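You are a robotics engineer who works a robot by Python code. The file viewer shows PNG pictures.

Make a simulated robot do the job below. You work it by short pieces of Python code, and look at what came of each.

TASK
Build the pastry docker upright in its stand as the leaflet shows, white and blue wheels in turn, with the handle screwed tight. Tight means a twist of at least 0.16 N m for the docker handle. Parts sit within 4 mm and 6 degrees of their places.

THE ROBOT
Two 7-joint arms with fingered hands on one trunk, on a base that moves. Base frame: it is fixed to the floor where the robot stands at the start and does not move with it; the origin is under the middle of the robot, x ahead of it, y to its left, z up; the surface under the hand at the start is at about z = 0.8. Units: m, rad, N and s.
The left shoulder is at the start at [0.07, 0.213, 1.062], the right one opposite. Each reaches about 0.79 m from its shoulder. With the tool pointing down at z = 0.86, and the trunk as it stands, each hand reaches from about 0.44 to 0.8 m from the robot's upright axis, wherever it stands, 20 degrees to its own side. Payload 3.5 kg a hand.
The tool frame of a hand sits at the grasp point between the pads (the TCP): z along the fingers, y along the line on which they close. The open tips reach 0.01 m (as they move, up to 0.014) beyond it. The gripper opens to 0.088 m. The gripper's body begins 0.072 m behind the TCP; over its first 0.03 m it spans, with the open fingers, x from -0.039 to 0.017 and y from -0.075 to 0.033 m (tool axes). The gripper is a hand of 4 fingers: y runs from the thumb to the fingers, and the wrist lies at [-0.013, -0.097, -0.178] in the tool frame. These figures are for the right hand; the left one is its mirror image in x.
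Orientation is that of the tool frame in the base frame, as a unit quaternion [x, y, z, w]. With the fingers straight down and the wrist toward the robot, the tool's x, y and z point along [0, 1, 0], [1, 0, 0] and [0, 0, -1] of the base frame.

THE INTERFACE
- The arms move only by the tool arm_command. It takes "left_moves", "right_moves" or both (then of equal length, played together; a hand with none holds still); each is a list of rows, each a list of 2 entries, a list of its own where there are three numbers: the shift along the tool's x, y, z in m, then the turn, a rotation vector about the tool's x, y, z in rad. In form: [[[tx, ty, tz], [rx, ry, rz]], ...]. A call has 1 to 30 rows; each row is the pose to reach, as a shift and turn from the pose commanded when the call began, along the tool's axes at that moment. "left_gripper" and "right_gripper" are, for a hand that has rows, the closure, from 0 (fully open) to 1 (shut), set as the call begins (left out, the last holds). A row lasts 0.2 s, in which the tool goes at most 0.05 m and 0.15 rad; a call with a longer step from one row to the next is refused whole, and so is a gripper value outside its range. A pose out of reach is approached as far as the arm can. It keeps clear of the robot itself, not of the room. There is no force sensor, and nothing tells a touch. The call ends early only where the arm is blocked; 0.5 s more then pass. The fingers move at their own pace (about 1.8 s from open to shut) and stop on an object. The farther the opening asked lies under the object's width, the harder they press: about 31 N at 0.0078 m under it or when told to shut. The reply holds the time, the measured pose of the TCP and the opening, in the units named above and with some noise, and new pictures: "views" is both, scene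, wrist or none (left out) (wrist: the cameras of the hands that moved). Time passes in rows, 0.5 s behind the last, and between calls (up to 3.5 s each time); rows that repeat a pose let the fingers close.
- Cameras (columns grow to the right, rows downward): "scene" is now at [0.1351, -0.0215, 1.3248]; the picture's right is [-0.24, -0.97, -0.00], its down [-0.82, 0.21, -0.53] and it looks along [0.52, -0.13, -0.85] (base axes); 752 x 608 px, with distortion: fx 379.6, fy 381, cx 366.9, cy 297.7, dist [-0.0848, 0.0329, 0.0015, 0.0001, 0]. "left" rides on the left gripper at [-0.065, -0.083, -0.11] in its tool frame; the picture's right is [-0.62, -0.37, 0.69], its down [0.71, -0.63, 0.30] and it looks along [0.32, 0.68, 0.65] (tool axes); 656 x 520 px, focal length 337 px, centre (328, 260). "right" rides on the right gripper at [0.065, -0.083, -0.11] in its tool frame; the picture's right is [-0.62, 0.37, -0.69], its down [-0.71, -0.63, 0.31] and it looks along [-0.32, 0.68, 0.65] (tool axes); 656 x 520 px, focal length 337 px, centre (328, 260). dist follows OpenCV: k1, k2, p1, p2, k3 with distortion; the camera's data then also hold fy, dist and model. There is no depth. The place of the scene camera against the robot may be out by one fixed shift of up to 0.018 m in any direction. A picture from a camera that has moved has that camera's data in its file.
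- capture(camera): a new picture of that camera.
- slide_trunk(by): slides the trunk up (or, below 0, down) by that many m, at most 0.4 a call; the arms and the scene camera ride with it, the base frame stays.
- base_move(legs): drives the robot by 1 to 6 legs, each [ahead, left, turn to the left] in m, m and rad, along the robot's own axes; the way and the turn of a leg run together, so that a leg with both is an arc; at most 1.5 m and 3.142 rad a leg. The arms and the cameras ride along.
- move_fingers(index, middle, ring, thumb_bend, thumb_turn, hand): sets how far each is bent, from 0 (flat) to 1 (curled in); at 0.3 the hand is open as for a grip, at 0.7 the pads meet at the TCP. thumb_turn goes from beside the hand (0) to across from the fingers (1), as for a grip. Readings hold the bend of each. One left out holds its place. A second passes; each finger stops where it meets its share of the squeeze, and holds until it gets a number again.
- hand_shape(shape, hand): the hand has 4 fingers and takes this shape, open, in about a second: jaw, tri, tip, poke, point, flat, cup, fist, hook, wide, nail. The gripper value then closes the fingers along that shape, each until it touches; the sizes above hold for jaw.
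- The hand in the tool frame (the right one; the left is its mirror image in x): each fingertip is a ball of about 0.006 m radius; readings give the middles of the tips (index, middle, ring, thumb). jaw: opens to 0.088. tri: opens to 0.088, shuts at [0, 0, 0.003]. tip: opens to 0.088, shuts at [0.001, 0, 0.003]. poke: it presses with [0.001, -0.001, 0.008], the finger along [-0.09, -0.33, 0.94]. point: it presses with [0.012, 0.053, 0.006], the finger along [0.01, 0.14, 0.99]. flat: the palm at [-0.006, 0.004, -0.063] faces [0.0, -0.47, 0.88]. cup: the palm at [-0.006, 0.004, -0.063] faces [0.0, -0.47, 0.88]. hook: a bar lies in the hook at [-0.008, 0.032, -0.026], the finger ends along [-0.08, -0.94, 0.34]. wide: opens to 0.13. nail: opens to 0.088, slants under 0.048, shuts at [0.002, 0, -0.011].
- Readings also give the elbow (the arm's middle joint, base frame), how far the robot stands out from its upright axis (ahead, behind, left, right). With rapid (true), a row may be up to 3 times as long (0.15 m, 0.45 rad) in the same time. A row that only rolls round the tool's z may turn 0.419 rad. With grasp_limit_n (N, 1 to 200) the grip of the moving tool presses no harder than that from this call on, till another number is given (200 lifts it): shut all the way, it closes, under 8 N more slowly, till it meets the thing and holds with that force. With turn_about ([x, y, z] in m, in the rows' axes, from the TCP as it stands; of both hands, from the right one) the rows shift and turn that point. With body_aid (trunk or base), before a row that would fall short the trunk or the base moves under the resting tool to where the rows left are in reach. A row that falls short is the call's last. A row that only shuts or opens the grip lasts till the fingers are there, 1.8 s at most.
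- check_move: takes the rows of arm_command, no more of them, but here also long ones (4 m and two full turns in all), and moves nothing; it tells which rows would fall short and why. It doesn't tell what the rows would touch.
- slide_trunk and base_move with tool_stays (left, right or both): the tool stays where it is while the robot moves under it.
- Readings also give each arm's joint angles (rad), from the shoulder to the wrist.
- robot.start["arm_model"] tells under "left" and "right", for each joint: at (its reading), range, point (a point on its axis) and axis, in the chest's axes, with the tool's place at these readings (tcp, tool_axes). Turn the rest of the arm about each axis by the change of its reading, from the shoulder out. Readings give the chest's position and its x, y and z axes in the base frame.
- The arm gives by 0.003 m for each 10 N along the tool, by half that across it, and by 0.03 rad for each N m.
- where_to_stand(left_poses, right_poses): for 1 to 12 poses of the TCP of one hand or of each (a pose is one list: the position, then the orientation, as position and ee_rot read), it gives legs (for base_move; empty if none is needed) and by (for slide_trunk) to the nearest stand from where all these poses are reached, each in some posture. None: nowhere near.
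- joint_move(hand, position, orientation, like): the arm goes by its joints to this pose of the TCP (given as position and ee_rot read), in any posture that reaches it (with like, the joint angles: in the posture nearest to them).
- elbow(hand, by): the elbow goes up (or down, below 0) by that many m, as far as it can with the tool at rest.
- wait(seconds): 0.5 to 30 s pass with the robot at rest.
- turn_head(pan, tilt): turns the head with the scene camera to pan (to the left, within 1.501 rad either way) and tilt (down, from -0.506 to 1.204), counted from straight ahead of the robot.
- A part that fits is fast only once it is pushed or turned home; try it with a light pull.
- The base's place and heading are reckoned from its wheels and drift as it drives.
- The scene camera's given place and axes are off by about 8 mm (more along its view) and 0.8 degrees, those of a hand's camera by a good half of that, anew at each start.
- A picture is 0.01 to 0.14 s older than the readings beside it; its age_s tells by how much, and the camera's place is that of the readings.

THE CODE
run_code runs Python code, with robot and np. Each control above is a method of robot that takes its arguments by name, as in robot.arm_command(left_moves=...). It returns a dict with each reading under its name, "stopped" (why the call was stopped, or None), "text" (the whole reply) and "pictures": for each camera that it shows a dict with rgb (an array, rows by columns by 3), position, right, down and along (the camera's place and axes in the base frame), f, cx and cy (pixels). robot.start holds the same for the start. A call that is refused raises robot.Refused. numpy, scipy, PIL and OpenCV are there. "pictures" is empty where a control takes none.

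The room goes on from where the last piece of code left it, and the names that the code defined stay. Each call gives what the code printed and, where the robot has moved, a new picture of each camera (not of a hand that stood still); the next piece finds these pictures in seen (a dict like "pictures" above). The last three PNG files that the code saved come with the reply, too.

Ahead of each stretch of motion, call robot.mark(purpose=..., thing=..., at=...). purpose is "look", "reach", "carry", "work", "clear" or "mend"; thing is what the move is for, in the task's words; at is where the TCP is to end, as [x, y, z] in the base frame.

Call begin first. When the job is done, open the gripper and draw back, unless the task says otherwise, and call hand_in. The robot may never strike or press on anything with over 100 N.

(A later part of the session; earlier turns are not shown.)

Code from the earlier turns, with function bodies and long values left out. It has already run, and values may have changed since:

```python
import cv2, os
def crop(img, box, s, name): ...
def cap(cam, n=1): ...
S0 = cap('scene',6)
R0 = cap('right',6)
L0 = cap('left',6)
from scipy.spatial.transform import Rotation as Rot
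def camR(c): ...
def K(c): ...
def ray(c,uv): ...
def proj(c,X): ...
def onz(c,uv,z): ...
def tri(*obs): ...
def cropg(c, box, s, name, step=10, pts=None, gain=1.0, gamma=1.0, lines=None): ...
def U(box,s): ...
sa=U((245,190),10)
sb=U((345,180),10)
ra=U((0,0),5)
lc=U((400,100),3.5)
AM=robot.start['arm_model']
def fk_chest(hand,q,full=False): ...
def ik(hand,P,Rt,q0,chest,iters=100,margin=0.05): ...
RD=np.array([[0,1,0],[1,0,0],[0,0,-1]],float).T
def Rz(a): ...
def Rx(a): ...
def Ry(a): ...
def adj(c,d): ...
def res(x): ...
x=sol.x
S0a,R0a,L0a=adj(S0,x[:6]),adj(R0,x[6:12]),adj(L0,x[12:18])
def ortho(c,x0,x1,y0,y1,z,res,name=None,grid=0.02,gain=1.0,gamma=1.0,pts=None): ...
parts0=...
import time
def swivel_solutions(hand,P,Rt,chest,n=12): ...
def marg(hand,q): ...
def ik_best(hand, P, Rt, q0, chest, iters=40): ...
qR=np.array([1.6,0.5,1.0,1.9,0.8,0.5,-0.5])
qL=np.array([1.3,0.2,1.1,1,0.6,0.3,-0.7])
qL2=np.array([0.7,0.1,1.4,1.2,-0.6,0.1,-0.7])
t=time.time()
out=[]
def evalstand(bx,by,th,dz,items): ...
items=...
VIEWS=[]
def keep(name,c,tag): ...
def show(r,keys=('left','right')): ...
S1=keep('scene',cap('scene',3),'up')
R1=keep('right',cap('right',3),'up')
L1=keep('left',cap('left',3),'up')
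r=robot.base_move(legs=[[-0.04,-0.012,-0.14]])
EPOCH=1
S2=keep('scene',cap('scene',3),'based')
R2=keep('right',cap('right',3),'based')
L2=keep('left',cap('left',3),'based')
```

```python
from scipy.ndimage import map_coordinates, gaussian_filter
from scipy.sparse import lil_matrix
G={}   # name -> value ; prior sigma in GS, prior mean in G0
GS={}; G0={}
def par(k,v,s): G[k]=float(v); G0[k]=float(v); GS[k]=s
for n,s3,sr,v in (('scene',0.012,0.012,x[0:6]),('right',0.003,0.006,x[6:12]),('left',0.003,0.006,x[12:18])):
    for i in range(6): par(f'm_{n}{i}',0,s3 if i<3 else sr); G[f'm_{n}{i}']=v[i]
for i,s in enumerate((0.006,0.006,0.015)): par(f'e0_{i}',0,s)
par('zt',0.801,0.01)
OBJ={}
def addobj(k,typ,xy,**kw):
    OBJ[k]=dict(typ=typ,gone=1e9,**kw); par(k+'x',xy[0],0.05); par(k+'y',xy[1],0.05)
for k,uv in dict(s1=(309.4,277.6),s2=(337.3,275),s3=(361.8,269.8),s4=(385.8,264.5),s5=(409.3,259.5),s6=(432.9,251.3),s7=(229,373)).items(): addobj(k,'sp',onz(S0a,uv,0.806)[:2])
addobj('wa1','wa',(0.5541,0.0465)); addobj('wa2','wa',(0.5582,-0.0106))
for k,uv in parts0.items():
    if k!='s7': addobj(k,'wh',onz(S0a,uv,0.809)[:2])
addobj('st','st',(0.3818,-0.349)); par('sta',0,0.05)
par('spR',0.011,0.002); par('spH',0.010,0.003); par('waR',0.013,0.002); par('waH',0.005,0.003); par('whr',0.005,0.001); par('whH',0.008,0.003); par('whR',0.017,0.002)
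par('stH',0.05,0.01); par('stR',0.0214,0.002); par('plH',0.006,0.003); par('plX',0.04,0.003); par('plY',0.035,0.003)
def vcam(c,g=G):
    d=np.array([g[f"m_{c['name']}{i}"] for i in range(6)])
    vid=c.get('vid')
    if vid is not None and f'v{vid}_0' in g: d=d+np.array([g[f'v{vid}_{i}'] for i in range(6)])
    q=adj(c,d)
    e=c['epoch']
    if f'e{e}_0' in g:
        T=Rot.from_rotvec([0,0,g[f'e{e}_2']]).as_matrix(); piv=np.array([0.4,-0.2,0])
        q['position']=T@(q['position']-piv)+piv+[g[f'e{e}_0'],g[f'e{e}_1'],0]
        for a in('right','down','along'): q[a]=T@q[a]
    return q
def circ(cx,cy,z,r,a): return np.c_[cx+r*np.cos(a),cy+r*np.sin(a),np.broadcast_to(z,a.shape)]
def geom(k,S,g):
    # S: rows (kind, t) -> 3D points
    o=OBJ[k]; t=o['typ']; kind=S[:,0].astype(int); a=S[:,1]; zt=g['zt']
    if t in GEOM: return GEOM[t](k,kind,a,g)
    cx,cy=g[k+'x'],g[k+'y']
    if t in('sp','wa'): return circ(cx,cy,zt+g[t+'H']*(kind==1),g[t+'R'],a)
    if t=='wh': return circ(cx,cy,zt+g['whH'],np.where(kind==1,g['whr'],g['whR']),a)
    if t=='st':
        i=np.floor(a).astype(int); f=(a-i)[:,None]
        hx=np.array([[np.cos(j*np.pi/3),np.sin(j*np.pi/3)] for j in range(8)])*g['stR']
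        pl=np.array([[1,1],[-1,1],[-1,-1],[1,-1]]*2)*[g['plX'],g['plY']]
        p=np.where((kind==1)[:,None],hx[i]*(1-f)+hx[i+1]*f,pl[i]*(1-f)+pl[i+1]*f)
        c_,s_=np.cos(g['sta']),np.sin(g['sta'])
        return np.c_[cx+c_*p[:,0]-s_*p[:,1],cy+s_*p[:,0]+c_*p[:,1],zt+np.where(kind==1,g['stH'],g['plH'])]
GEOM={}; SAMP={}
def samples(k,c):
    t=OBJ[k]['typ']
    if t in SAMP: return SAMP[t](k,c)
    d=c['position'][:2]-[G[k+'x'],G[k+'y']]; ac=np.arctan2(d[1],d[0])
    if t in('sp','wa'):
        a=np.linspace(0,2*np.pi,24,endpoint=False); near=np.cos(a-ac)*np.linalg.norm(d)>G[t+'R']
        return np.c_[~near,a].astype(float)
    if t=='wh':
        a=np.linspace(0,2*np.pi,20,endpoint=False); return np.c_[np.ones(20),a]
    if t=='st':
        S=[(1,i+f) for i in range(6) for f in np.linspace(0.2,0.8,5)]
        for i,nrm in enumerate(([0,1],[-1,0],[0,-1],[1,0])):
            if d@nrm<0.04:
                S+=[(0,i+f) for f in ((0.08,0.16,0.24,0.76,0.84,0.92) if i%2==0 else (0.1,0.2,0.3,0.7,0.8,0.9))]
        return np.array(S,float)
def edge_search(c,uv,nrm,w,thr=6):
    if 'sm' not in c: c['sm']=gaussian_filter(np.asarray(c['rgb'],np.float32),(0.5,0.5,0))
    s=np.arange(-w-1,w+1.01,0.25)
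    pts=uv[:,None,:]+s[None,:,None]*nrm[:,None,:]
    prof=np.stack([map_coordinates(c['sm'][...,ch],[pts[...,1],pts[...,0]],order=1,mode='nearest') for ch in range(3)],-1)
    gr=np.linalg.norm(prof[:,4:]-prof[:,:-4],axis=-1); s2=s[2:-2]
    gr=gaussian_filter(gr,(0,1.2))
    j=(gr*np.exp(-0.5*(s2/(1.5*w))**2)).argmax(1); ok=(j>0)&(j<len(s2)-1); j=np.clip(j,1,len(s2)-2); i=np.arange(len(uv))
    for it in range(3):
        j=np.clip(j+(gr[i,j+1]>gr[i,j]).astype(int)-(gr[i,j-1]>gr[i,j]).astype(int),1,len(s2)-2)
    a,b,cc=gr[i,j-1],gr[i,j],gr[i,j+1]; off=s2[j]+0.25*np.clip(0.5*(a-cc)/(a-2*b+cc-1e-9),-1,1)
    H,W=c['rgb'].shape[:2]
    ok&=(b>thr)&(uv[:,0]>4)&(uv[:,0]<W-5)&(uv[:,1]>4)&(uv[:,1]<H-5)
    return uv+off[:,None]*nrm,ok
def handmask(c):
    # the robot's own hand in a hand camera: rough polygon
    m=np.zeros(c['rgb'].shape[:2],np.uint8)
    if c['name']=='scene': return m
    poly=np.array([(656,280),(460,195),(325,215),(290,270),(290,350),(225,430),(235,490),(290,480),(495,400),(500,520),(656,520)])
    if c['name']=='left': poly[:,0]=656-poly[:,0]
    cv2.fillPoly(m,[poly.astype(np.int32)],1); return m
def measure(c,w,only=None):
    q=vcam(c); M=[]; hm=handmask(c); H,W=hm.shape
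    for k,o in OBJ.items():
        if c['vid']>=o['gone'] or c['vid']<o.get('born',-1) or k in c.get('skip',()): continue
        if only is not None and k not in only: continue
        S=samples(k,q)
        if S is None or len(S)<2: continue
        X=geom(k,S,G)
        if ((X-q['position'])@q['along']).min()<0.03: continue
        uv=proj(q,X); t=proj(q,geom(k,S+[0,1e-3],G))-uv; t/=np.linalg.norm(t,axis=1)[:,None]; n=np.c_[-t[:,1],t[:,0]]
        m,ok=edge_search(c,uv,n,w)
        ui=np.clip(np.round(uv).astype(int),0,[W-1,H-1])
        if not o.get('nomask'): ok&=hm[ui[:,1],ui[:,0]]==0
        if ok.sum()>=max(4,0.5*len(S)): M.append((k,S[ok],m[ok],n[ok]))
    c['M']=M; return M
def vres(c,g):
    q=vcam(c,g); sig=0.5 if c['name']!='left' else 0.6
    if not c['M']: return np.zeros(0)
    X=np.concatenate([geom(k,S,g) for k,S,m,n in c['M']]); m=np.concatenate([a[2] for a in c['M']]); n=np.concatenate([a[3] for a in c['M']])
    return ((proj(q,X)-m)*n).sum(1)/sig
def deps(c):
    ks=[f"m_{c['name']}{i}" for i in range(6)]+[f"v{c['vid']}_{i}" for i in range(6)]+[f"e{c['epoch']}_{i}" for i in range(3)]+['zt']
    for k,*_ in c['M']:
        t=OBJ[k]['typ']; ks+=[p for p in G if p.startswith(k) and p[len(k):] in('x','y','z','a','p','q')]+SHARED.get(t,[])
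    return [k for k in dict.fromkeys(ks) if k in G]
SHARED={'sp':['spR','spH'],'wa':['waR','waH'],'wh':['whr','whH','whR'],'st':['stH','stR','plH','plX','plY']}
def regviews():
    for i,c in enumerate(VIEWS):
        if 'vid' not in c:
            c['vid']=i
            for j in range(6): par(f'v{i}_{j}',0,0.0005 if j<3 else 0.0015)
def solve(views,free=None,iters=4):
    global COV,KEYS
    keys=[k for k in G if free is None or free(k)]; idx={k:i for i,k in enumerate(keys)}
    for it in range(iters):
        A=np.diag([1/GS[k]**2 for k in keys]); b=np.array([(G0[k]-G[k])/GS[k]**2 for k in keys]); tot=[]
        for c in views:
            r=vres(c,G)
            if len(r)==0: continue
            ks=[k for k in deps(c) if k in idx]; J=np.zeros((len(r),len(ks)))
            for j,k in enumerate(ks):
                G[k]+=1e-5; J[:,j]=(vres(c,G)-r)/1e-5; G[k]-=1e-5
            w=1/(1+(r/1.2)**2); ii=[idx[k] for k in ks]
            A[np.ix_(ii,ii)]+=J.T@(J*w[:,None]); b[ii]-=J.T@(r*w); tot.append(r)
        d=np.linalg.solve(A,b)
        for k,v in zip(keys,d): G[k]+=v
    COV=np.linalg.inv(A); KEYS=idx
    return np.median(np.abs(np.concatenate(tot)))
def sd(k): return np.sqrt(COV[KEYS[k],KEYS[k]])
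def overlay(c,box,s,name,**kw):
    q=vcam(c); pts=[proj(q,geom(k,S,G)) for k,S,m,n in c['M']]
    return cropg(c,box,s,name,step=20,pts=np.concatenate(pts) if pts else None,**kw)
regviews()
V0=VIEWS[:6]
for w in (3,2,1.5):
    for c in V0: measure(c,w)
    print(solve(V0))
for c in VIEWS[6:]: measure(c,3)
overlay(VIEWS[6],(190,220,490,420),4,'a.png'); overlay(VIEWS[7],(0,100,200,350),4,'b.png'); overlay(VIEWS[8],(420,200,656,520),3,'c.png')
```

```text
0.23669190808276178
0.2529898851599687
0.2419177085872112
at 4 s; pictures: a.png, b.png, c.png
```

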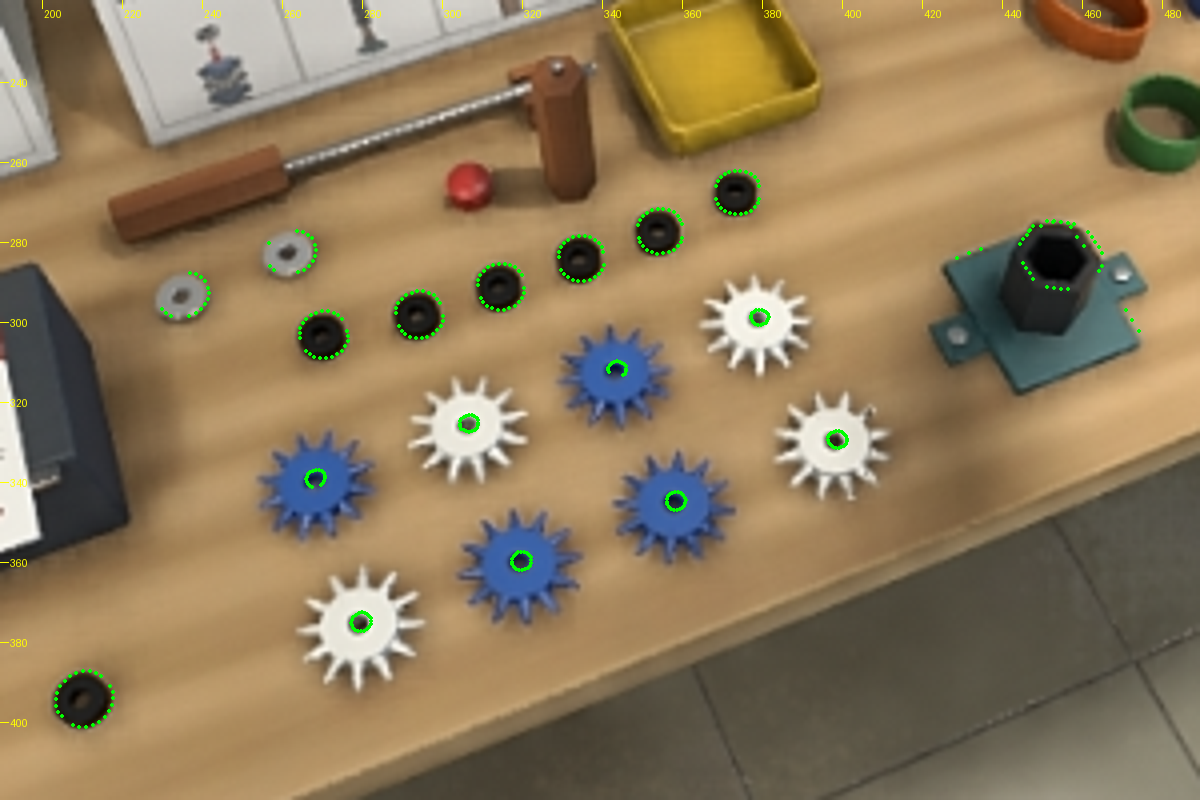

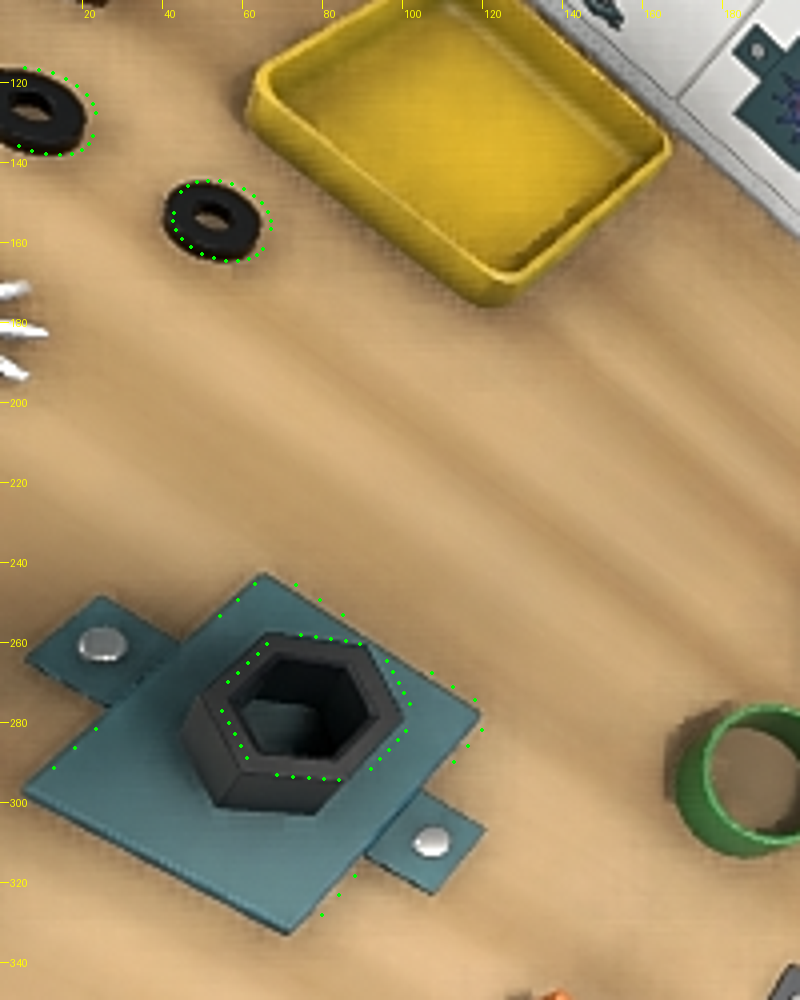

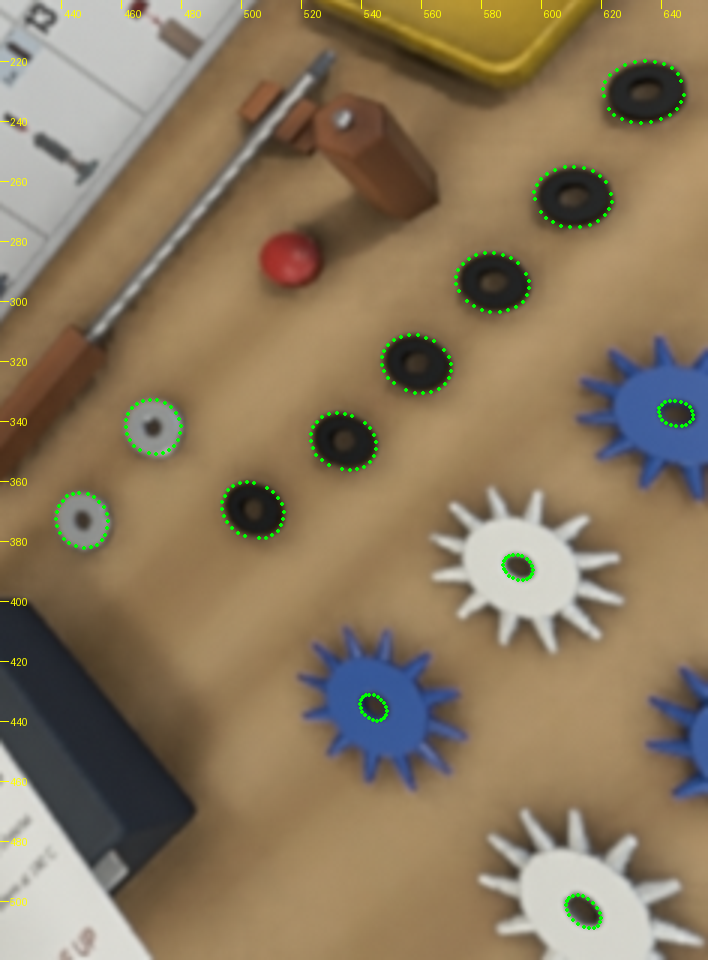

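```python
# lying axle: hex handle + rod. params: x,y of the handle's shoulder centre, a heading
OBJ['ax']=dict(typ='ax',gone=1e9); par('axx',0.607,0.02); par('axy',-0.022,0.02); par('axa',0,0.03); par('hAF',0.024,0.001); par('hL',0.09,0.003); par('rodR',0.004,0.0005)
SHARED['ax']=['hAF','hL','rodR']
def hexpt(i,g): a=i*np.pi/3; return np.c_[np.cos(a),np.sin(a)]*g['hAF']/np.sqrt(3)
def ax_local(kind,a,g):
    # local: u (corner axis), v (flat axis), w along the axle from the shoulder to the tip
    P=np.zeros((len(a),3))
    m=kind<6; P[m,:2]=hexpt(kind[m],g); P[m,2]=-a[m]*g['hL']
    m=(kind==6)|(kind==7); i=np.floor(a[m]); f=(a[m]-i)[:,None]; P[m,:2]=hexpt(i,g)*(1-f)+hexpt(i+1,g)*f; P[m,2]=-g['hL']*(kind[m]==7)
    m=kind>=1000; an=np.radians(kind[m]-1000); P[m,0]=g['rodR']*np.cos(an); P[m,1]=g['rodR']*np.sin(an); P[m,2]=a[m]
    return P
def ax_samples(cl,wmax=0.15,lo=0.08,hi=0.92,rod=True,wmin=0.01):
    # cl: camera position in local frame
    nf=np.array([[np.cos((i+.5)*np.pi/3),np.sin((i+.5)*np.pi/3)] for i in range(6)]); vis=nf@cl[:2]>G['hAF']/2
    S=[]
    for i in range(6):
        if vis[i]!=vis[i-1]: S+=[(i,t) for t in np.linspace(lo,hi,10)]
        for kind,ve in ((6,cl[2]>0),(7,cl[2]<-G['hL'])):
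            if ve!=vis[i] and (kind==6 or hi>0.9): S+=[(kind,i+f) for f in (0.25,0.5,0.75)]
    if rod:
        ac=np.degrees(np.arctan2(cl[1],cl[0]))
        for s in (-1,1): S+=[(1000+round(ac+s*89)%360,w) for w in np.linspace(wmin,wmax,14)]
    return np.array(S,float)
def ax_pose(g):
    R=Rot.from_rotvec([0,0,g['axa']]).as_matrix()@np.array([[1,0,0],[0,0,1],[0,-1,0]]).T
    return np.array([g['axx'],g['axy'],g['zt']+g['hAF']/2]),R
def g_ax(k,kind,a,g):
    p,R=ax_pose(g); return ax_local(kind,a,g)@R.T+p
def s_ax(k,c):
    p,R=ax_pose(G); return ax_samples((c['position']-p)@R,wmax=0.11,rod=False)
GEOM['ax']=g_ax; SAMP['ax']=s_ax
for c in VIEWS[:6]: measure(c,2)
print(solve(VIEWS))
for w in (2.5,2,1.5):
    for c in VIEWS: measure(c,w)
    print(solve(VIEWS))
def report(ks): print(', '.join('%s %.4f(%.1f)'%(k,G[k],1000*sd(k) if k in KEYS else -1) for k in ks))
report([k for k in G if not k.startswith('v')])
overlay(VIEWS[6],(190,220,490,420),4,'a.png'); overlay(VIEWS[7],(0,100,200,350),4,'b.png'); overlay(VIEWS[2],(400,100,656,400),4,'c.png')
print('leaf top L',tri((vcam(VIEWS[2]),(231.5,116)),(vcam(VIEWS[0]),(222,37.5))))
print('leaf top R',tri((vcam(VIEWS[1]),(455,72)),(vcam(VIEWS[0]),(469.5,7.5)),(vcam(VIEWS[7]),(344.5,27))))
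print('leaf bot L',tri((vcam(VIEWS[2]),lc(103,598)),(vcam(VIEWS[0]),sa(233,303)),(vcam(VIEWS[8]),(406,323))))
print('tip',tri((vcam(VIEWS[1]),ra(692,614)),(vcam(VIEWS[2]),lc(823,96))))
print('peg',tri((vcam(VIEWS[1]),ra(388,258)),(vcam(VIEWS[0]),sb(436,258)),(vcam(VIEWS[8]),(533.7,238.8))))
```

```text
0.26878568577914275
0.2793319703377699
0.2754871251736157
0.2712955485853351
m_scene0 -0.0001(2.7), m_scene1 0.0034(3.0), m_scene2 -0.0172(2.5), m_scene3 -0.0104(3.2), m_scene4 0.0029(3.1), m_scene5 0.0086(3.5), m_right0 -0.0021(2.2), m_right1 -0.0019(2.3), m_right2 0.0012(2.2), m_right3 0.0014(4.0), m_right4 0.0076(3.0), m_right5 -0.0017(3.0), m_left0 0.0011(2.2), m_left1 -0.0018(2.3), m_left2 -0.0017(2.1), m_left3 -0.0025(3.9), m_left4 0.0010(3.4), m_left5 -0.0005(3.5), e0_0 0.0004(0.8), e0_1 0.0017(0.8), e0_2 -0.0006(1.2), zt 0.8012(2.7), s1x 0.5042(2.7), s1y -0.0131(2.6), s2x 0.4971(2.6), s2y -0.0603(2.5), s3x 0.4971(2.6), s3y -0.1033(2.5), s4x 0.4972(2.5), s4y -0.1463(2.4), s5x 0.4973(2.5), s5y -0.1893(2.4), s6x 0.5041(2.5), s6y -0.2356(2.4), s7x 0.3662(2.8), s7y 0.1336(2.8), wa1x 0.5556(2.9), wa1y 0.0475(2.8), wa2x 0.5597(2.8), wa2y -0.0097(2.7), w1x 0.3520(2.6), w1y 0.0103(2.5), b2x 0.3519(2.5), b2y -0.0647(2.4), b3x 0.3523(2.4), b3y -0.1397(2.3), w4x 0.3522(2.4), w4y -0.2210(2.3), b1x 0.4269(2.6), b1y 0.0106(2.6), w2x 0.4270(2.5), w2y -0.0645(2.4), b4x 0.4272(2.5), b4y -0.1395(2.4), w3x 0.4274(2.5), w3y -0.2143(2.4), stx 0.3822(2.4), sty -0.3489(2.3), sta 0.0035(4.9), spR 0.0111(0.1), spH 0.0081(0.3), waR 0.0122(0.1), waH 0.0048(0.5), whr 0.0044(0.0), whH 0.0092(0.5), whR 0.0170(2.0), stH 0.0490(0.9), stR 0.0218(0.1), plH 0.0073(1.1), plX 0.0399(0.3), plY 0.0349(0.2), axx 0.6068(2.9), axy -0.0218(2.7), axa 0.0005(5.9), hAF 0.0251(0.2), hL 0.0891(0.4), rodR 0.0040(0.5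)
leaf top L (array([0.8041, 0.042 , 1.0663]), [array([-0.1, -0.4]), array([-0.1,  0.3])])
leaf top R (array([ 0.807 , -0.376 ,  1.0672]), [array([-0.3,  0.5]), array([ 0.1, -0.3]), array([-0.1, -0.3])])
leaf bot L (array([0.6598, 0.0415, 0.8018]), [array([-0.1,  0.3]), array([ 0.1, -0. ]), array([ 0. , -0.2])])
tip (array([ 0.6062, -0.1958,  0.8154]), [array([-0.1,  0. ]), array([-0.1, -0.1])])
peg (array([ 0.5454, -0.1602,  0.8975]), [array([ 0.3, -0.1]), array([-0.1,  0. ]), array([0.2, 0.1])])
at 4 s; pictures: a.png, b.png, c.png
```

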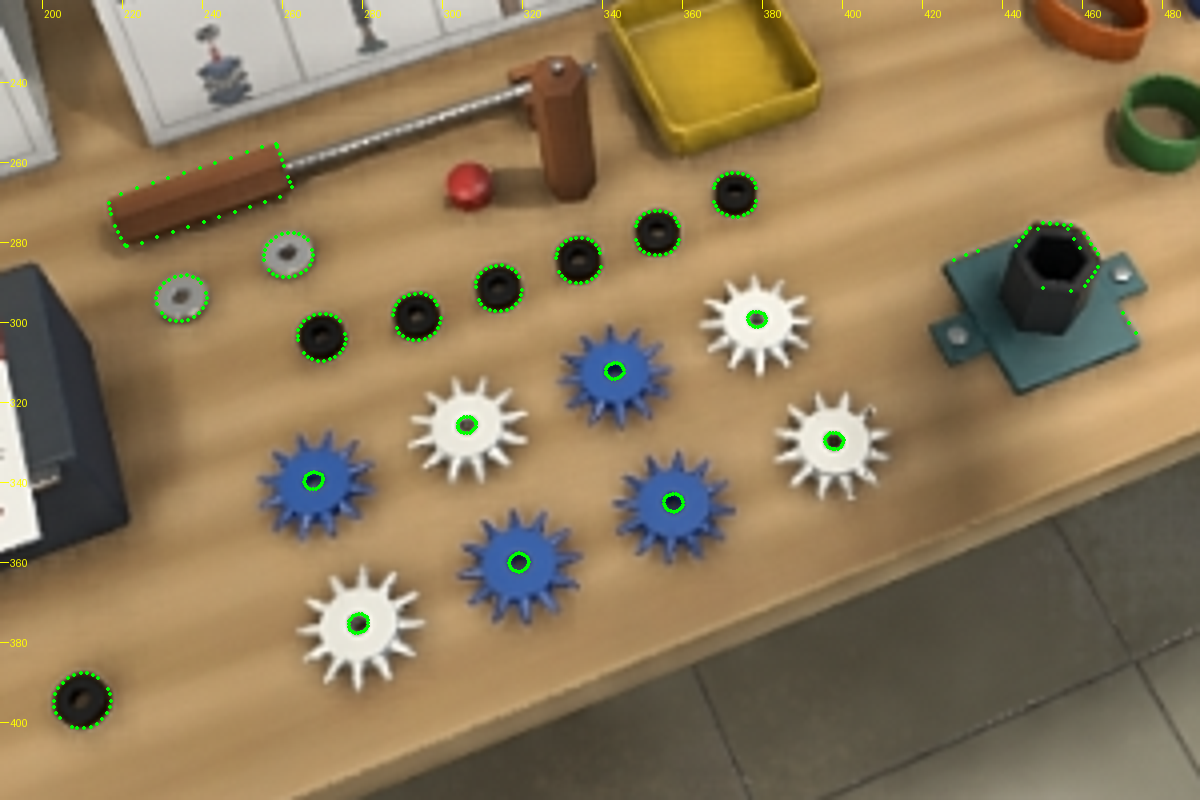

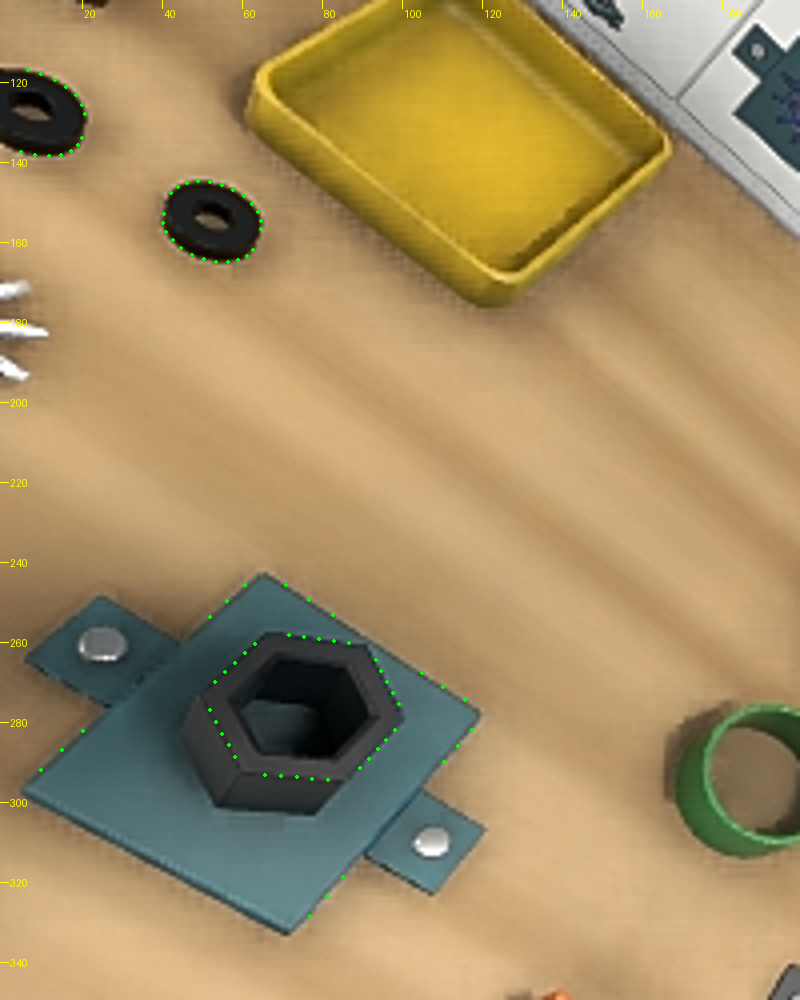

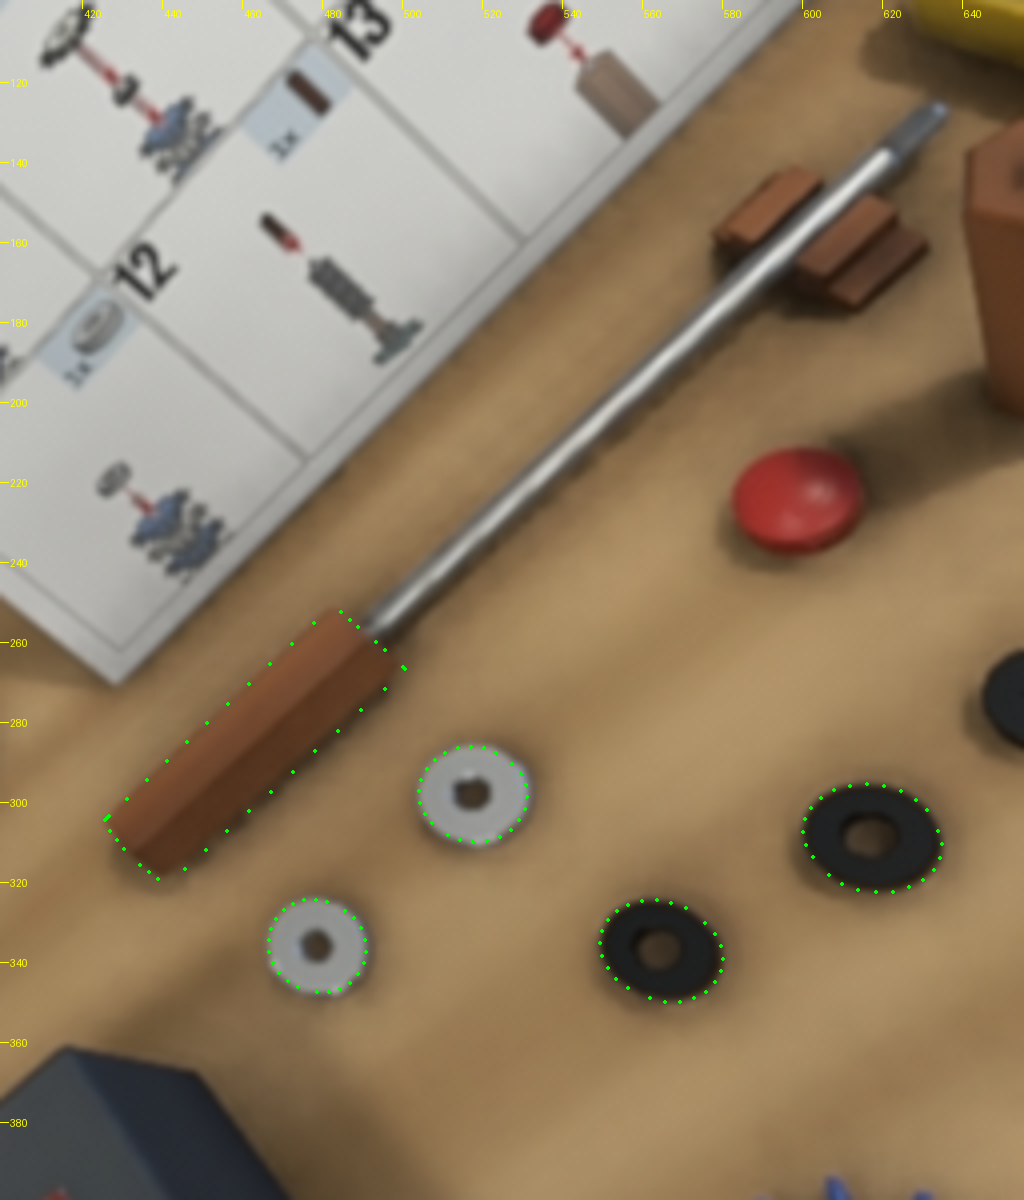

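```python
from scipy.spatial.transform import Slerp
from scipy.interpolate import PchipInterpolator
LAST=r
CMD={}
def pose_of(r,h): return np.array(r[h+'_position'],float),Rot.from_quat(r[h+'_ee_rot']).as_matrix()
CAMT={'right':np.array([0.065,-0.083,-0.11]),'left':np.array([-0.065,-0.083,-0.11])}
for h in('left','right'):
    p,R=pose_of(r,h); CMD[h]=(p,Rz(np.degrees(-0.142))@RD)
    print(h,p,Rot.from_matrix(R@CMD[h][1].T).as_rotvec())
def path(h,wps,v=0.045,w=0.135,n=None,start=None,vend=None,blend=0.03):
    """poses along a polyline of (P,R) with rounded corners; eased at both ends"""
    p0,R0=CMD[h] if start is None else start
    Ps=[np.array(p0)]+[np.array(a[0],float) for a in wps]; Rs=[R0]
    for a in wps: Rs.append(Rs[-1] if len(a)<2 or a[1] is None else a[1])
    rots=Rot.from_matrix(np.array(Rs)); D=[]; Q=[]
    for i in range(len(Ps)-1):
        m=max(2,int(max(np.linalg.norm(Ps[i+1]-Ps[i])/0.001,(rots[i].inv()*rots[i+1]).magnitude()/0.003)))
        t=np.linspace(0,1,m,endpoint=False); D.append(Ps[i]+t[:,None]*(Ps[i+1]-Ps[i])); Q.append(Slerp([0,1],rots[[i,i+1]])(t).as_quat())
    D=np.vstack(D+[Ps[-1]]); Q=np.vstack(Q+[rots[-1].as_quat()])
    for i in range(1,len(Q)):
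        if Q[i]@Q[i-1]<0: Q[i]*=-1
    k=min(int(blend/0.001),len(D)//2-1)
    if k>1 and len(wps)>1:
        def sm(A):
            E=np.vstack([2*A[0]-A[k:0:-1],A,2*A[-1]-A[-2:-k-2:-1]]); ker=np.hanning(2*k+1); ker/=ker.sum()
            return np.stack([np.convolve(E[:,j],ker,'valid') for j in range(A.shape[1])],1)
        D=sm(D); Q=sm(Q)
    rr=Rot.from_quat(Q); ds=np.maximum(np.linalg.norm(np.diff(D,axis=0),axis=1)/v,(rr[:-1].inv()*rr[1:]).magnitude()/w)+1e-9
    s=np.r_[0,np.cumsum(ds)]; L=s[-1]
    if n is None: n=max(1,int(np.ceil(L+(1.6 if L>1.2 else 0))))
    wgt=np.ones(n)
    if n>=3: wgt[0]=0.6; wgt[-1]=0.3; wgt[-2]=min(wgt[-2],0.7)
    si=np.cumsum(wgt)/wgt.sum()*L
    Pn=np.stack([np.interp(si,s,D[:,j]) for j in range(3)],1); Rn=Slerp(s,rr)(np.clip(si,0,s[-1])).as_matrix()
    Pn[-1]=Ps[-1]; Rn[-1]=Rs[-1]
    return list(zip(Pn,Rn))
def torows(h,poses):
    p0,R0=CMD[h]
    return [[[float(a) for a in R0.T@(p-p0)],[float(a) for a in Rot.from_matrix(R0.T@R).as_rotvec()]] for p,R in poses]
LOG=[]
def play(views='none',quiet=False,**kw):
    global LAST
    ps={h:kw.pop(h) for h in('left','right') if h in kw}
    n=max(len(v) for v in ps.values())
    for h in ps: ps[h]=list(ps[h])+[ps[h][-1]]*(n-len(ps[h]))
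    for i in range(0,n,30):
        a={h+'_moves':torows(h,v[i:i+30]) for h,v in ps.items()}
        r=robot.arm_command(**a,**kw,views=views); LAST=r
        for h,v in ps.items():
            CMD[h]=v[i:i+30][-1]; p,R=pose_of(r,h)
            LOG.append((h,CMD[h],r))
            if not quiet: print(h,'t',r['time_s'],'at',p,'err mm',np.round(1000*(p-CMD[h][0]),1),'rot mrad',np.round(1000*Rot.from_matrix(R@CMD[h][1].T).as_rotvec(),0),'w',r[h+'_gripper_width'],'q',r[h+'_joint angles'],'elb',r[h+'_elbow'],'chest z',r['chest position'][2])
        if r['stopped']: print('STOPPED',r['stopped']); break
    return r
def check(**kw):
    r=robot.check_move(**{h+'_moves':torows(h,v) for h,v in kw.items()}); print(r['text']); return r
pl=path('left',[((0.57,-0.012,0.98),RD),((0.607,-0.009,0.865),RD)]); print(len(pl))
rr_=check(left=pl); print(rr_.keys())
pr=path('right',[((0.35,-0.48,0.93),Rz(20)@RD)]); print(len(pr))
check(right=pr);
```

```text
left [ 0.4583 -0.0424  1.1856] [ 0.0015  0.0013 -0.0009]
right [ 0.3135 -0.444   1.1561] [ 0.0028 -0.0002  0.0019]
10
every row is in reach
left fingertips at the last pose, as now bent (base frame): [[0.656, -0.012, 0.864], [0.657, 0.002, 0.863], [0.657, 0.016, 0.866], [0.557, -0.008, 0.865]]
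dict_keys(['stopped', 'text', 'every row is in reach', 'left fingertips at the last pose, as now bent (base frame)', 'pictures'])
7
every row is in reach
right fingertips at the last pose, as now bent (base frame): [[0.395, -0.457, 0.929], [0.401, -0.47, 0.928], [0.405, -0.483, 0.931], [0.304, -0.496, 0.93]]
at 4 s; pictures: scene
```

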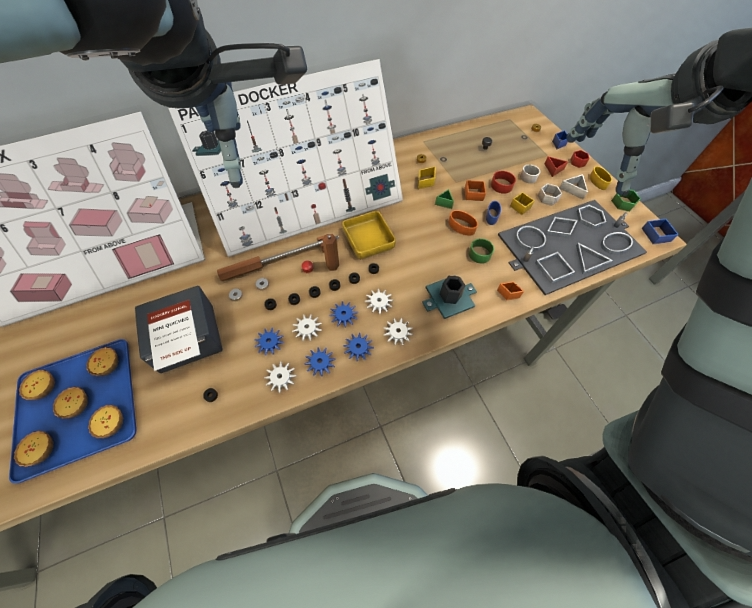

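```python
def chest_of(r=None):
    r=r or LAST
    return np.array([-0.0385,-0.0108,r['chest position'][2]]),Rz(np.degrees(-0.1415))
def manifold(h,P,Rt,ch,Rc,q0,step=0.12):
    lo,hi=np.array(AM[h]['range']).T; keep_=AM[h]['range']; AM[h]['range']=[[-9,9]]*7
    Pl=Rc.T@(np.array(P)-ch); Rl=Rc.T@Rt; z=np.zeros(3); out=[]
    try:
        q,e=ik(h,Pl,Rl,q0,z)
        if e>1e-3: return []
        for sg in (1,-1):
            qq=q.copy(); prev=None; L=[]
            for i in range(45):
                p,R,pts,axs=fk_chest(h,qq,True); J=np.r_[np.cross(axs,p-pts).T,0.25*axs.T]; n=np.linalg.svd(J)[2][-1]
                n=n*(np.sign(n@prev) if prev is not None else sg*np.sign(n[2])); prev=n
                L.append((qq.copy(),pts@Rc.T+ch,np.minimum(qq-lo,hi-qq).min()))
                qq,e=ik(h,Pl,Rl,qq+step*n,z,iters=5)
            out=L[::-1]+out if sg==1 else out+L[1:]
    finally: AM[h]['range']=keep_
    return out
def segd(a,b,c,d):
    t=np.linspace(0,1,25)[:,None]; A=a+t*(b-a); B=c+t*(d-c)
    return np.linalg.norm(A[:,None]-B[None],axis=2).min()
AXB=np.array([0.382,-0.349,0.85]); AXT=np.array([0.382,-0.349,1.075])
ch,Rc=chest_of()
for nm,P,yaw in [('top',(0.382,-0.349,1.10),0),('top',(0.382,-0.349,1.10),30),('top',(0.382,-0.349,1.10),60),('s6',(0.504,-0.236,0.815),0),('s6',(0.504,-0.236,0.815),-30),('w3',(0.427,-0.214,0.815),0),('w4',(0.352,-0.221,0.815),0),('s4',(0.497,-0.146,0.815),0)]:
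    print(nm,yaw)
    for q,pts,m in manifold('right',P,Rz(yaw)@RD,ch,Rc,qR,0.15)[::3]:
        if m>0.05: print('  ',np.round(q,2),'elb',np.round(pts[3],2),'m %.2f'%m,'d %.3f'%segd(pts[3],pts[5],AXB,AXT))
```

```text
top 0
   [ 2.27  1.13  1.39  2.07  1.38 -0.01 -0.75] elb [ 0.08 -0.5   1.27] m 0.09 d 0.225
   [ 2.52  1.09  1.06  2.08  1.23 -0.06 -0.73] elb [ 0.06 -0.49  1.29] m 0.24 d 0.225
   [ 2.75  1.01  0.74  2.1   1.05 -0.11 -0.69] elb [ 0.05 -0.48  1.33] m 0.22 d 0.225
   [ 2.81 -0.21 -0.65  2.12 -0.73 -0.17 -0.23] elb [ 0.12 -0.2   1.44] m 0.16 d 0.225
top 30
   [ 1.99  1.2   1.69  1.89  1.35 -0.26 -1.41] elb [ 0.08 -0.51  1.23] m 0.11 d 0.225
   [ 2.25  1.2   1.35  1.9   1.22 -0.31 -1.38] elb [ 0.07 -0.51  1.25] m 0.25 d 0.225
   [ 2.5   1.16  1.02  1.92  1.08 -0.36 -1.34] elb [ 0.06 -0.5   1.28] m 0.39 d 0.225
   [ 2.72  1.08  0.69  1.94  0.89 -0.41 -1.29] elb [ 0.04 -0.49  1.3 ] m 0.24 d 0.225
   [ 2.89  0.95  0.39  1.97  0.66 -0.46 -1.21] elb [ 0.03 -0.47  1.34] m 0.08 d 0.225
   [ 2.86  0.19 -0.46  1.97 -0.62 -0.47 -0.77] elb [ 0.09 -0.31  1.44] m 0.11 d 0.225
   [ 2.74  0.02 -0.66  1.94 -0.94 -0.4  -0.67] elb [ 0.13 -0.27  1.44] m 0.23 d 0.225
   [ 2.59 -0.13 -0.88  1.9  -1.24 -0.3  -0.58] elb [ 0.17 -0.24  1.41] m 0.22 d 0.225
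top 60
   [ 2.03  1.09  1.57  1.6   1.4  -0.6  -2.05] elb [ 0.11 -0.5   1.24] m 0.06 d 0.225
   [ 2.25  1.08  1.25  1.64  1.23 -0.68 -1.99] elb [ 0.09 -0.49  1.27] m 0.24 d 0.225
   [ 2.46  1.05  0.93  1.68  1.03 -0.76 -1.9 ] elb [ 0.08 -0.49  1.29] m 0.44 d 0.225
   [ 2.64  0.97  0.62  1.72  0.79 -0.82 -1.8 ] elb [ 0.07 -0.48  1.32] m 0.33 d 0.225
   [ 2.76  0.87  0.36  1.75  0.5  -0.87 -1.66] elb [ 0.06 -0.46  1.35] m 0.21 d 0.225
   [ 2.82  0.74  0.13  1.77  0.17 -0.9  -1.51] elb [ 0.07 -0.44  1.37] m 0.14 d 0.225
   [ 2.83  0.6  -0.07  1.77 -0.17 -0.9  -1.35] elb [ 0.08 -0.41  1.39] m 0.14 d 0.225
   [ 2.79  0.46 -0.25  1.75 -0.52 -0.87 -1.19] elb [ 0.09 -0.38  1.41] m 0.18 d 0.225
   [ 2.71  0.32 -0.42  1.71 -0.86 -0.8  -1.03] elb [ 0.12 -0.35  1.41] m 0.25 d 0.225
   [ 2.61  0.18 -0.61  1.65 -1.18 -0.7  -0.89] elb [ 0.15 -0.32  1.41] m 0.29 d 0.225
s6 0
   [ 0.7   0.49  2.49  1.53  0.99  0.97 -1.64] elb [ 0.17 -0.38  0.98] m 0.08 d 0.076
   [ 0.88  0.59  2.19  1.53  0.96  0.84 -1.42] elb [ 0.19 -0.4   1.02] m 0.38 d 0.068
   [ 1.08  0.65  1.87  1.55  0.89  0.72 -1.23] elb [ 0.2  -0.42  1.06] m 0.58 d 0.062
   [ 1.29  0.65  1.54  1.56  0.8   0.61 -1.06] elb [ 0.22 -0.42  1.1 ] m 0.67 d 0.058
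   [ 1.5   0.61  1.21  1.58  0.69  0.51 -0.88] elb [ 0.23 -0.41  1.14] m 0.78 d 0.057
   [ 1.68  0.51  0.9   1.6   0.55  0.43 -0.7 ] elb [ 0.25 -0.39  1.18] m 0.91 d 0.059
   [ 1.83  0.36  0.6   1.61  0.39  0.36 -0.51] elb [ 0.26 -0.36  1.22] m 0.76 d 0.067
   [ 1.92  0.16  0.33  1.62  0.2   0.32 -0.3 ] elb [ 0.27 -0.31  1.25] m 0.57 d 0.083
   [ 1.97 -0.05  0.07  1.63 -0.    0.3  -0.08] elb [ 0.28 -0.25  1.26] m 0.35 d 0.100
   [ 1.96 -0.27 -0.18  1.62 -0.2   0.32  0.14] elb [ 0.28 -0.2   1.25] m 0.13 d 0.103
s6 -30
   [ 0.52  0.2   2.44  1.54 -0.71  1.46 -2.82] elb [ 0.16 -0.3   0.93] m 0.13 d 0.130
   [ 0.52  0.26  2.47  1.58 -0.38  1.48 -2.52] elb [ 0.15 -0.31  0.93] m 0.10 d 0.126
   [ 0.52  0.28  2.51  1.59 -0.04  1.49 -2.22] elb [ 0.15 -0.32  0.93] m 0.05 d 0.124
   [ 0.78  0.35  2.43  1.44  1.17  1.35 -1.01] elb [ 0.2  -0.34  0.99] m 0.13 d 0.107
   [ 0.93  0.4   2.2   1.41  1.29  1.2  -0.73] elb [ 0.22 -0.36  1.02] m 0.18 d 0.097
   [ 1.11  0.44  1.9   1.41  1.29  1.03 -0.51] elb [ 0.24 -0.37  1.06] m 0.18 d 0.088
   [ 1.3   0.44  1.59  1.42  1.23  0.85 -0.33] elb [ 0.25 -0.37  1.1 ] m 0.24 d 0.082
   [ 1.48  0.39  1.27  1.45  1.13  0.68 -0.16] elb [ 0.26 -0.36  1.14] m 0.33 d 0.080
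   [1.65 0.3  0.97 1.48 1.01 0.52 0.01] elb [ 0.28 -0.33  1.18] m 0.46 d 0.090
   [1.79 0.16 0.68 1.51 0.84 0.37 0.19] elb [ 0.28 -0.3   1.21] m 0.56 d 0.109
   [ 1.89 -0.02  0.41  1.55  0.65  0.26  0.38] elb [ 0.29 -0.25  1.24] m 0.38 d 0.131
   [ 1.95 -0.22  0.16  1.57  0.43  0.17  0.58] elb [ 0.28 -0.2   1.25] m 0.18 d 0.150
w3 0
   [ 0.59  0.58  2.46  1.87  1.2   1.07 -1.29] elb [ 0.14 -0.4   0.97] m 0.10 d 0.126
   [ 0.8   0.69  2.15  1.88  1.11  0.96 -1.11] elb [ 0.16 -0.42  1.01] m 0.35 d 0.120
   [ 1.03  0.75  1.83  1.89  1.01  0.87 -0.97] elb [ 0.18 -0.44  1.06] m 0.45 d 0.114
   [ 1.27  0.75  1.5   1.91  0.9   0.8  -0.83] elb [ 0.2  -0.44  1.1 ] m 0.57 d 0.109
   [ 1.51  0.69  1.18  1.92  0.78  0.73 -0.69] elb [ 0.22 -0.43  1.15] m 0.59 d 0.105
   [ 1.72  0.57  0.87  1.93  0.63  0.66 -0.55] elb [ 0.24 -0.41  1.19] m 0.58 d 0.103
   [ 1.88  0.39  0.59  1.94  0.45  0.61 -0.38] elb [ 0.25 -0.36  1.24] m 0.57 d 0.107
   [ 1.99  0.16  0.34  1.95  0.25  0.57 -0.2 ] elb [ 0.27 -0.31  1.27] m 0.56 d 0.121
   [ 2.05 -0.1   0.11  1.96  0.04  0.55 -0.01] elb [ 0.27 -0.24  1.28] m 0.30 d 0.133
w4 0
   [ 0.51  0.73  2.42  2.16  1.36  1.08 -0.98] elb [ 0.1  -0.43  0.98] m 0.10 d 0.171
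   [ 0.73  0.84  2.1   2.18  1.21  1.02 -0.87] elb [ 0.12 -0.45  1.02] m 0.25 d 0.168
   [ 0.99  0.89  1.78  2.19  1.08  0.98 -0.78] elb [ 0.14 -0.46  1.06] m 0.33 d 0.164
   [ 1.25  0.88  1.45  2.19  0.96  0.94 -0.69] elb [ 0.17 -0.46  1.1 ] m 0.32 d 0.160
   [ 1.5   0.81  1.12  2.2   0.82  0.9  -0.6 ] elb [ 0.19 -0.46  1.15] m 0.31 d 0.155
   [ 1.73  0.68  0.82  2.21  0.66  0.86 -0.48] elb [ 0.21 -0.43  1.19] m 0.30 d 0.148
   [ 1.9   0.48  0.54  2.22  0.47  0.83 -0.35] elb [ 0.24 -0.39  1.24] m 0.30 d 0.144
   [ 2.01  0.23  0.31  2.22  0.25  0.81 -0.21] elb [ 0.26 -0.33  1.27] m 0.29 d 0.150
   [ 2.07 -0.06  0.1   2.22  0.03  0.8  -0.05] elb [ 0.27 -0.25  1.29] m 0.29 d 0.165
   [ 2.07 -0.35 -0.11  2.22 -0.2   0.8   0.1 ] elb [ 0.27 -0.17  1.28] m 0.06 d 0.172
s4 0
   [ 0.71  0.3   2.41  1.54  0.96  1.16 -1.58] elb [ 0.19 -0.33  0.97] m 0.16 d 0.137
   [ 0.88  0.38  2.16  1.53  1.02  1.02 -1.3 ] elb [ 0.21 -0.35  1.01] m 0.41 d 0.121
   [ 1.08  0.43  1.86  1.53  1.    0.88 -1.07] elb [ 0.23 -0.36  1.05] m 0.46 d 0.107
   [ 1.28  0.43  1.56  1.54  0.94  0.75 -0.86] elb [ 0.25 -0.36  1.09] m 0.53 d 0.098
   [ 1.48  0.38  1.25  1.56  0.84  0.62 -0.66] elb [ 0.27 -0.35  1.14] m 0.63 d 0.095
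   [ 1.66  0.27  0.95  1.58  0.7   0.5  -0.47] elb [ 0.28 -0.33  1.18] m 0.67 d 0.109
   [ 1.81  0.12  0.68  1.6   0.54  0.41 -0.26] elb [ 0.28 -0.29  1.22] m 0.52 d 0.134
   [ 1.92 -0.07  0.42  1.62  0.35  0.34 -0.05] elb [ 0.28 -0.24  1.25] m 0.33 d 0.162
   [ 1.98 -0.29  0.17  1.63  0.15  0.3   0.17] elb [ 0.28 -0.18  1.26] m 0.12 d 0.184
at 4 s; pictures: none, as the robot has not moved
```

```python
robot.mark(purpose='reach',thing='axle',at=[0.607,-0.009,0.816])
r=play(left=pl,left_gripper=0.52)
print(r['left_fingertips'],r['left_bend'])
def snap(name,tag,n=2):
    c=keep(name,cap(name,n),tag); regviews(); return c
Lh=snap('left','axhover')
robot.mark(purpose='look',thing='stand',at=[0.35,-0.48,0.93])
Rg=Rz(20)@RD
r=robot.joint_move(hand='right',position=[0.35,-0.48,0.93],orientation=list(Rot.from_matrix(Rg).as_quat()),like=[1.6,1.0,1.2,2.0,0.9,0.5,-1.0]); show(r); LAST=r
CMD['right']=(np.array([0.35,-0.48,0.93]),Rg)
Rs=snap('right','stand'); Ss=snap('scene','axhover'); Lh2=snap('left','axhover2')
```

```text
left t 6.5 at [ 0.6065 -0.008   0.8656] err mm [-0.5  1.   0.6] rot mrad [ 0. -3. -1.] w 0.0419 q [1.92, -0.072, 0.445, 1.278, 0.531, 0.038, 0.058] elb [0.3357, 0.12, 1.2471] chest z 1.1714
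[[-0.0048, 0.0269, 0.0038], [0.0092, 0.0276, 0.0025], [0.0229, 0.0281, 0.0001], [0.0005, -0.0277, 0.0018]] [0.51, 0.51, 0.51, 0.5, 1.0]
t 11.4 stopped None
left [0.607, -0.0082, 0.8653] [0.708, 0.707, 0.001, 0.001] w 0.0419 jaw q [1.925, -0.068, 0.447, 1.279, 0.531, 0.033, 0.056] elb [0.3369, 0.1182, 1.2445]
right [0.349, -0.4793, 0.9304] [0.572, 0.82, -0.001, 0.001] w 0.0876 jaw q [2.068, 1.541, 1.058, 1.81, 0.915, -0.141, -1.751] elb [-0.0027, -0.5288, 1.1706]
base [-0.0454, -0.0089, -0.145] chest [-0.0365, -0.0116, 1.1689] [-0.735, 0.105]
at 11 s; pictures: scene, right, left
```

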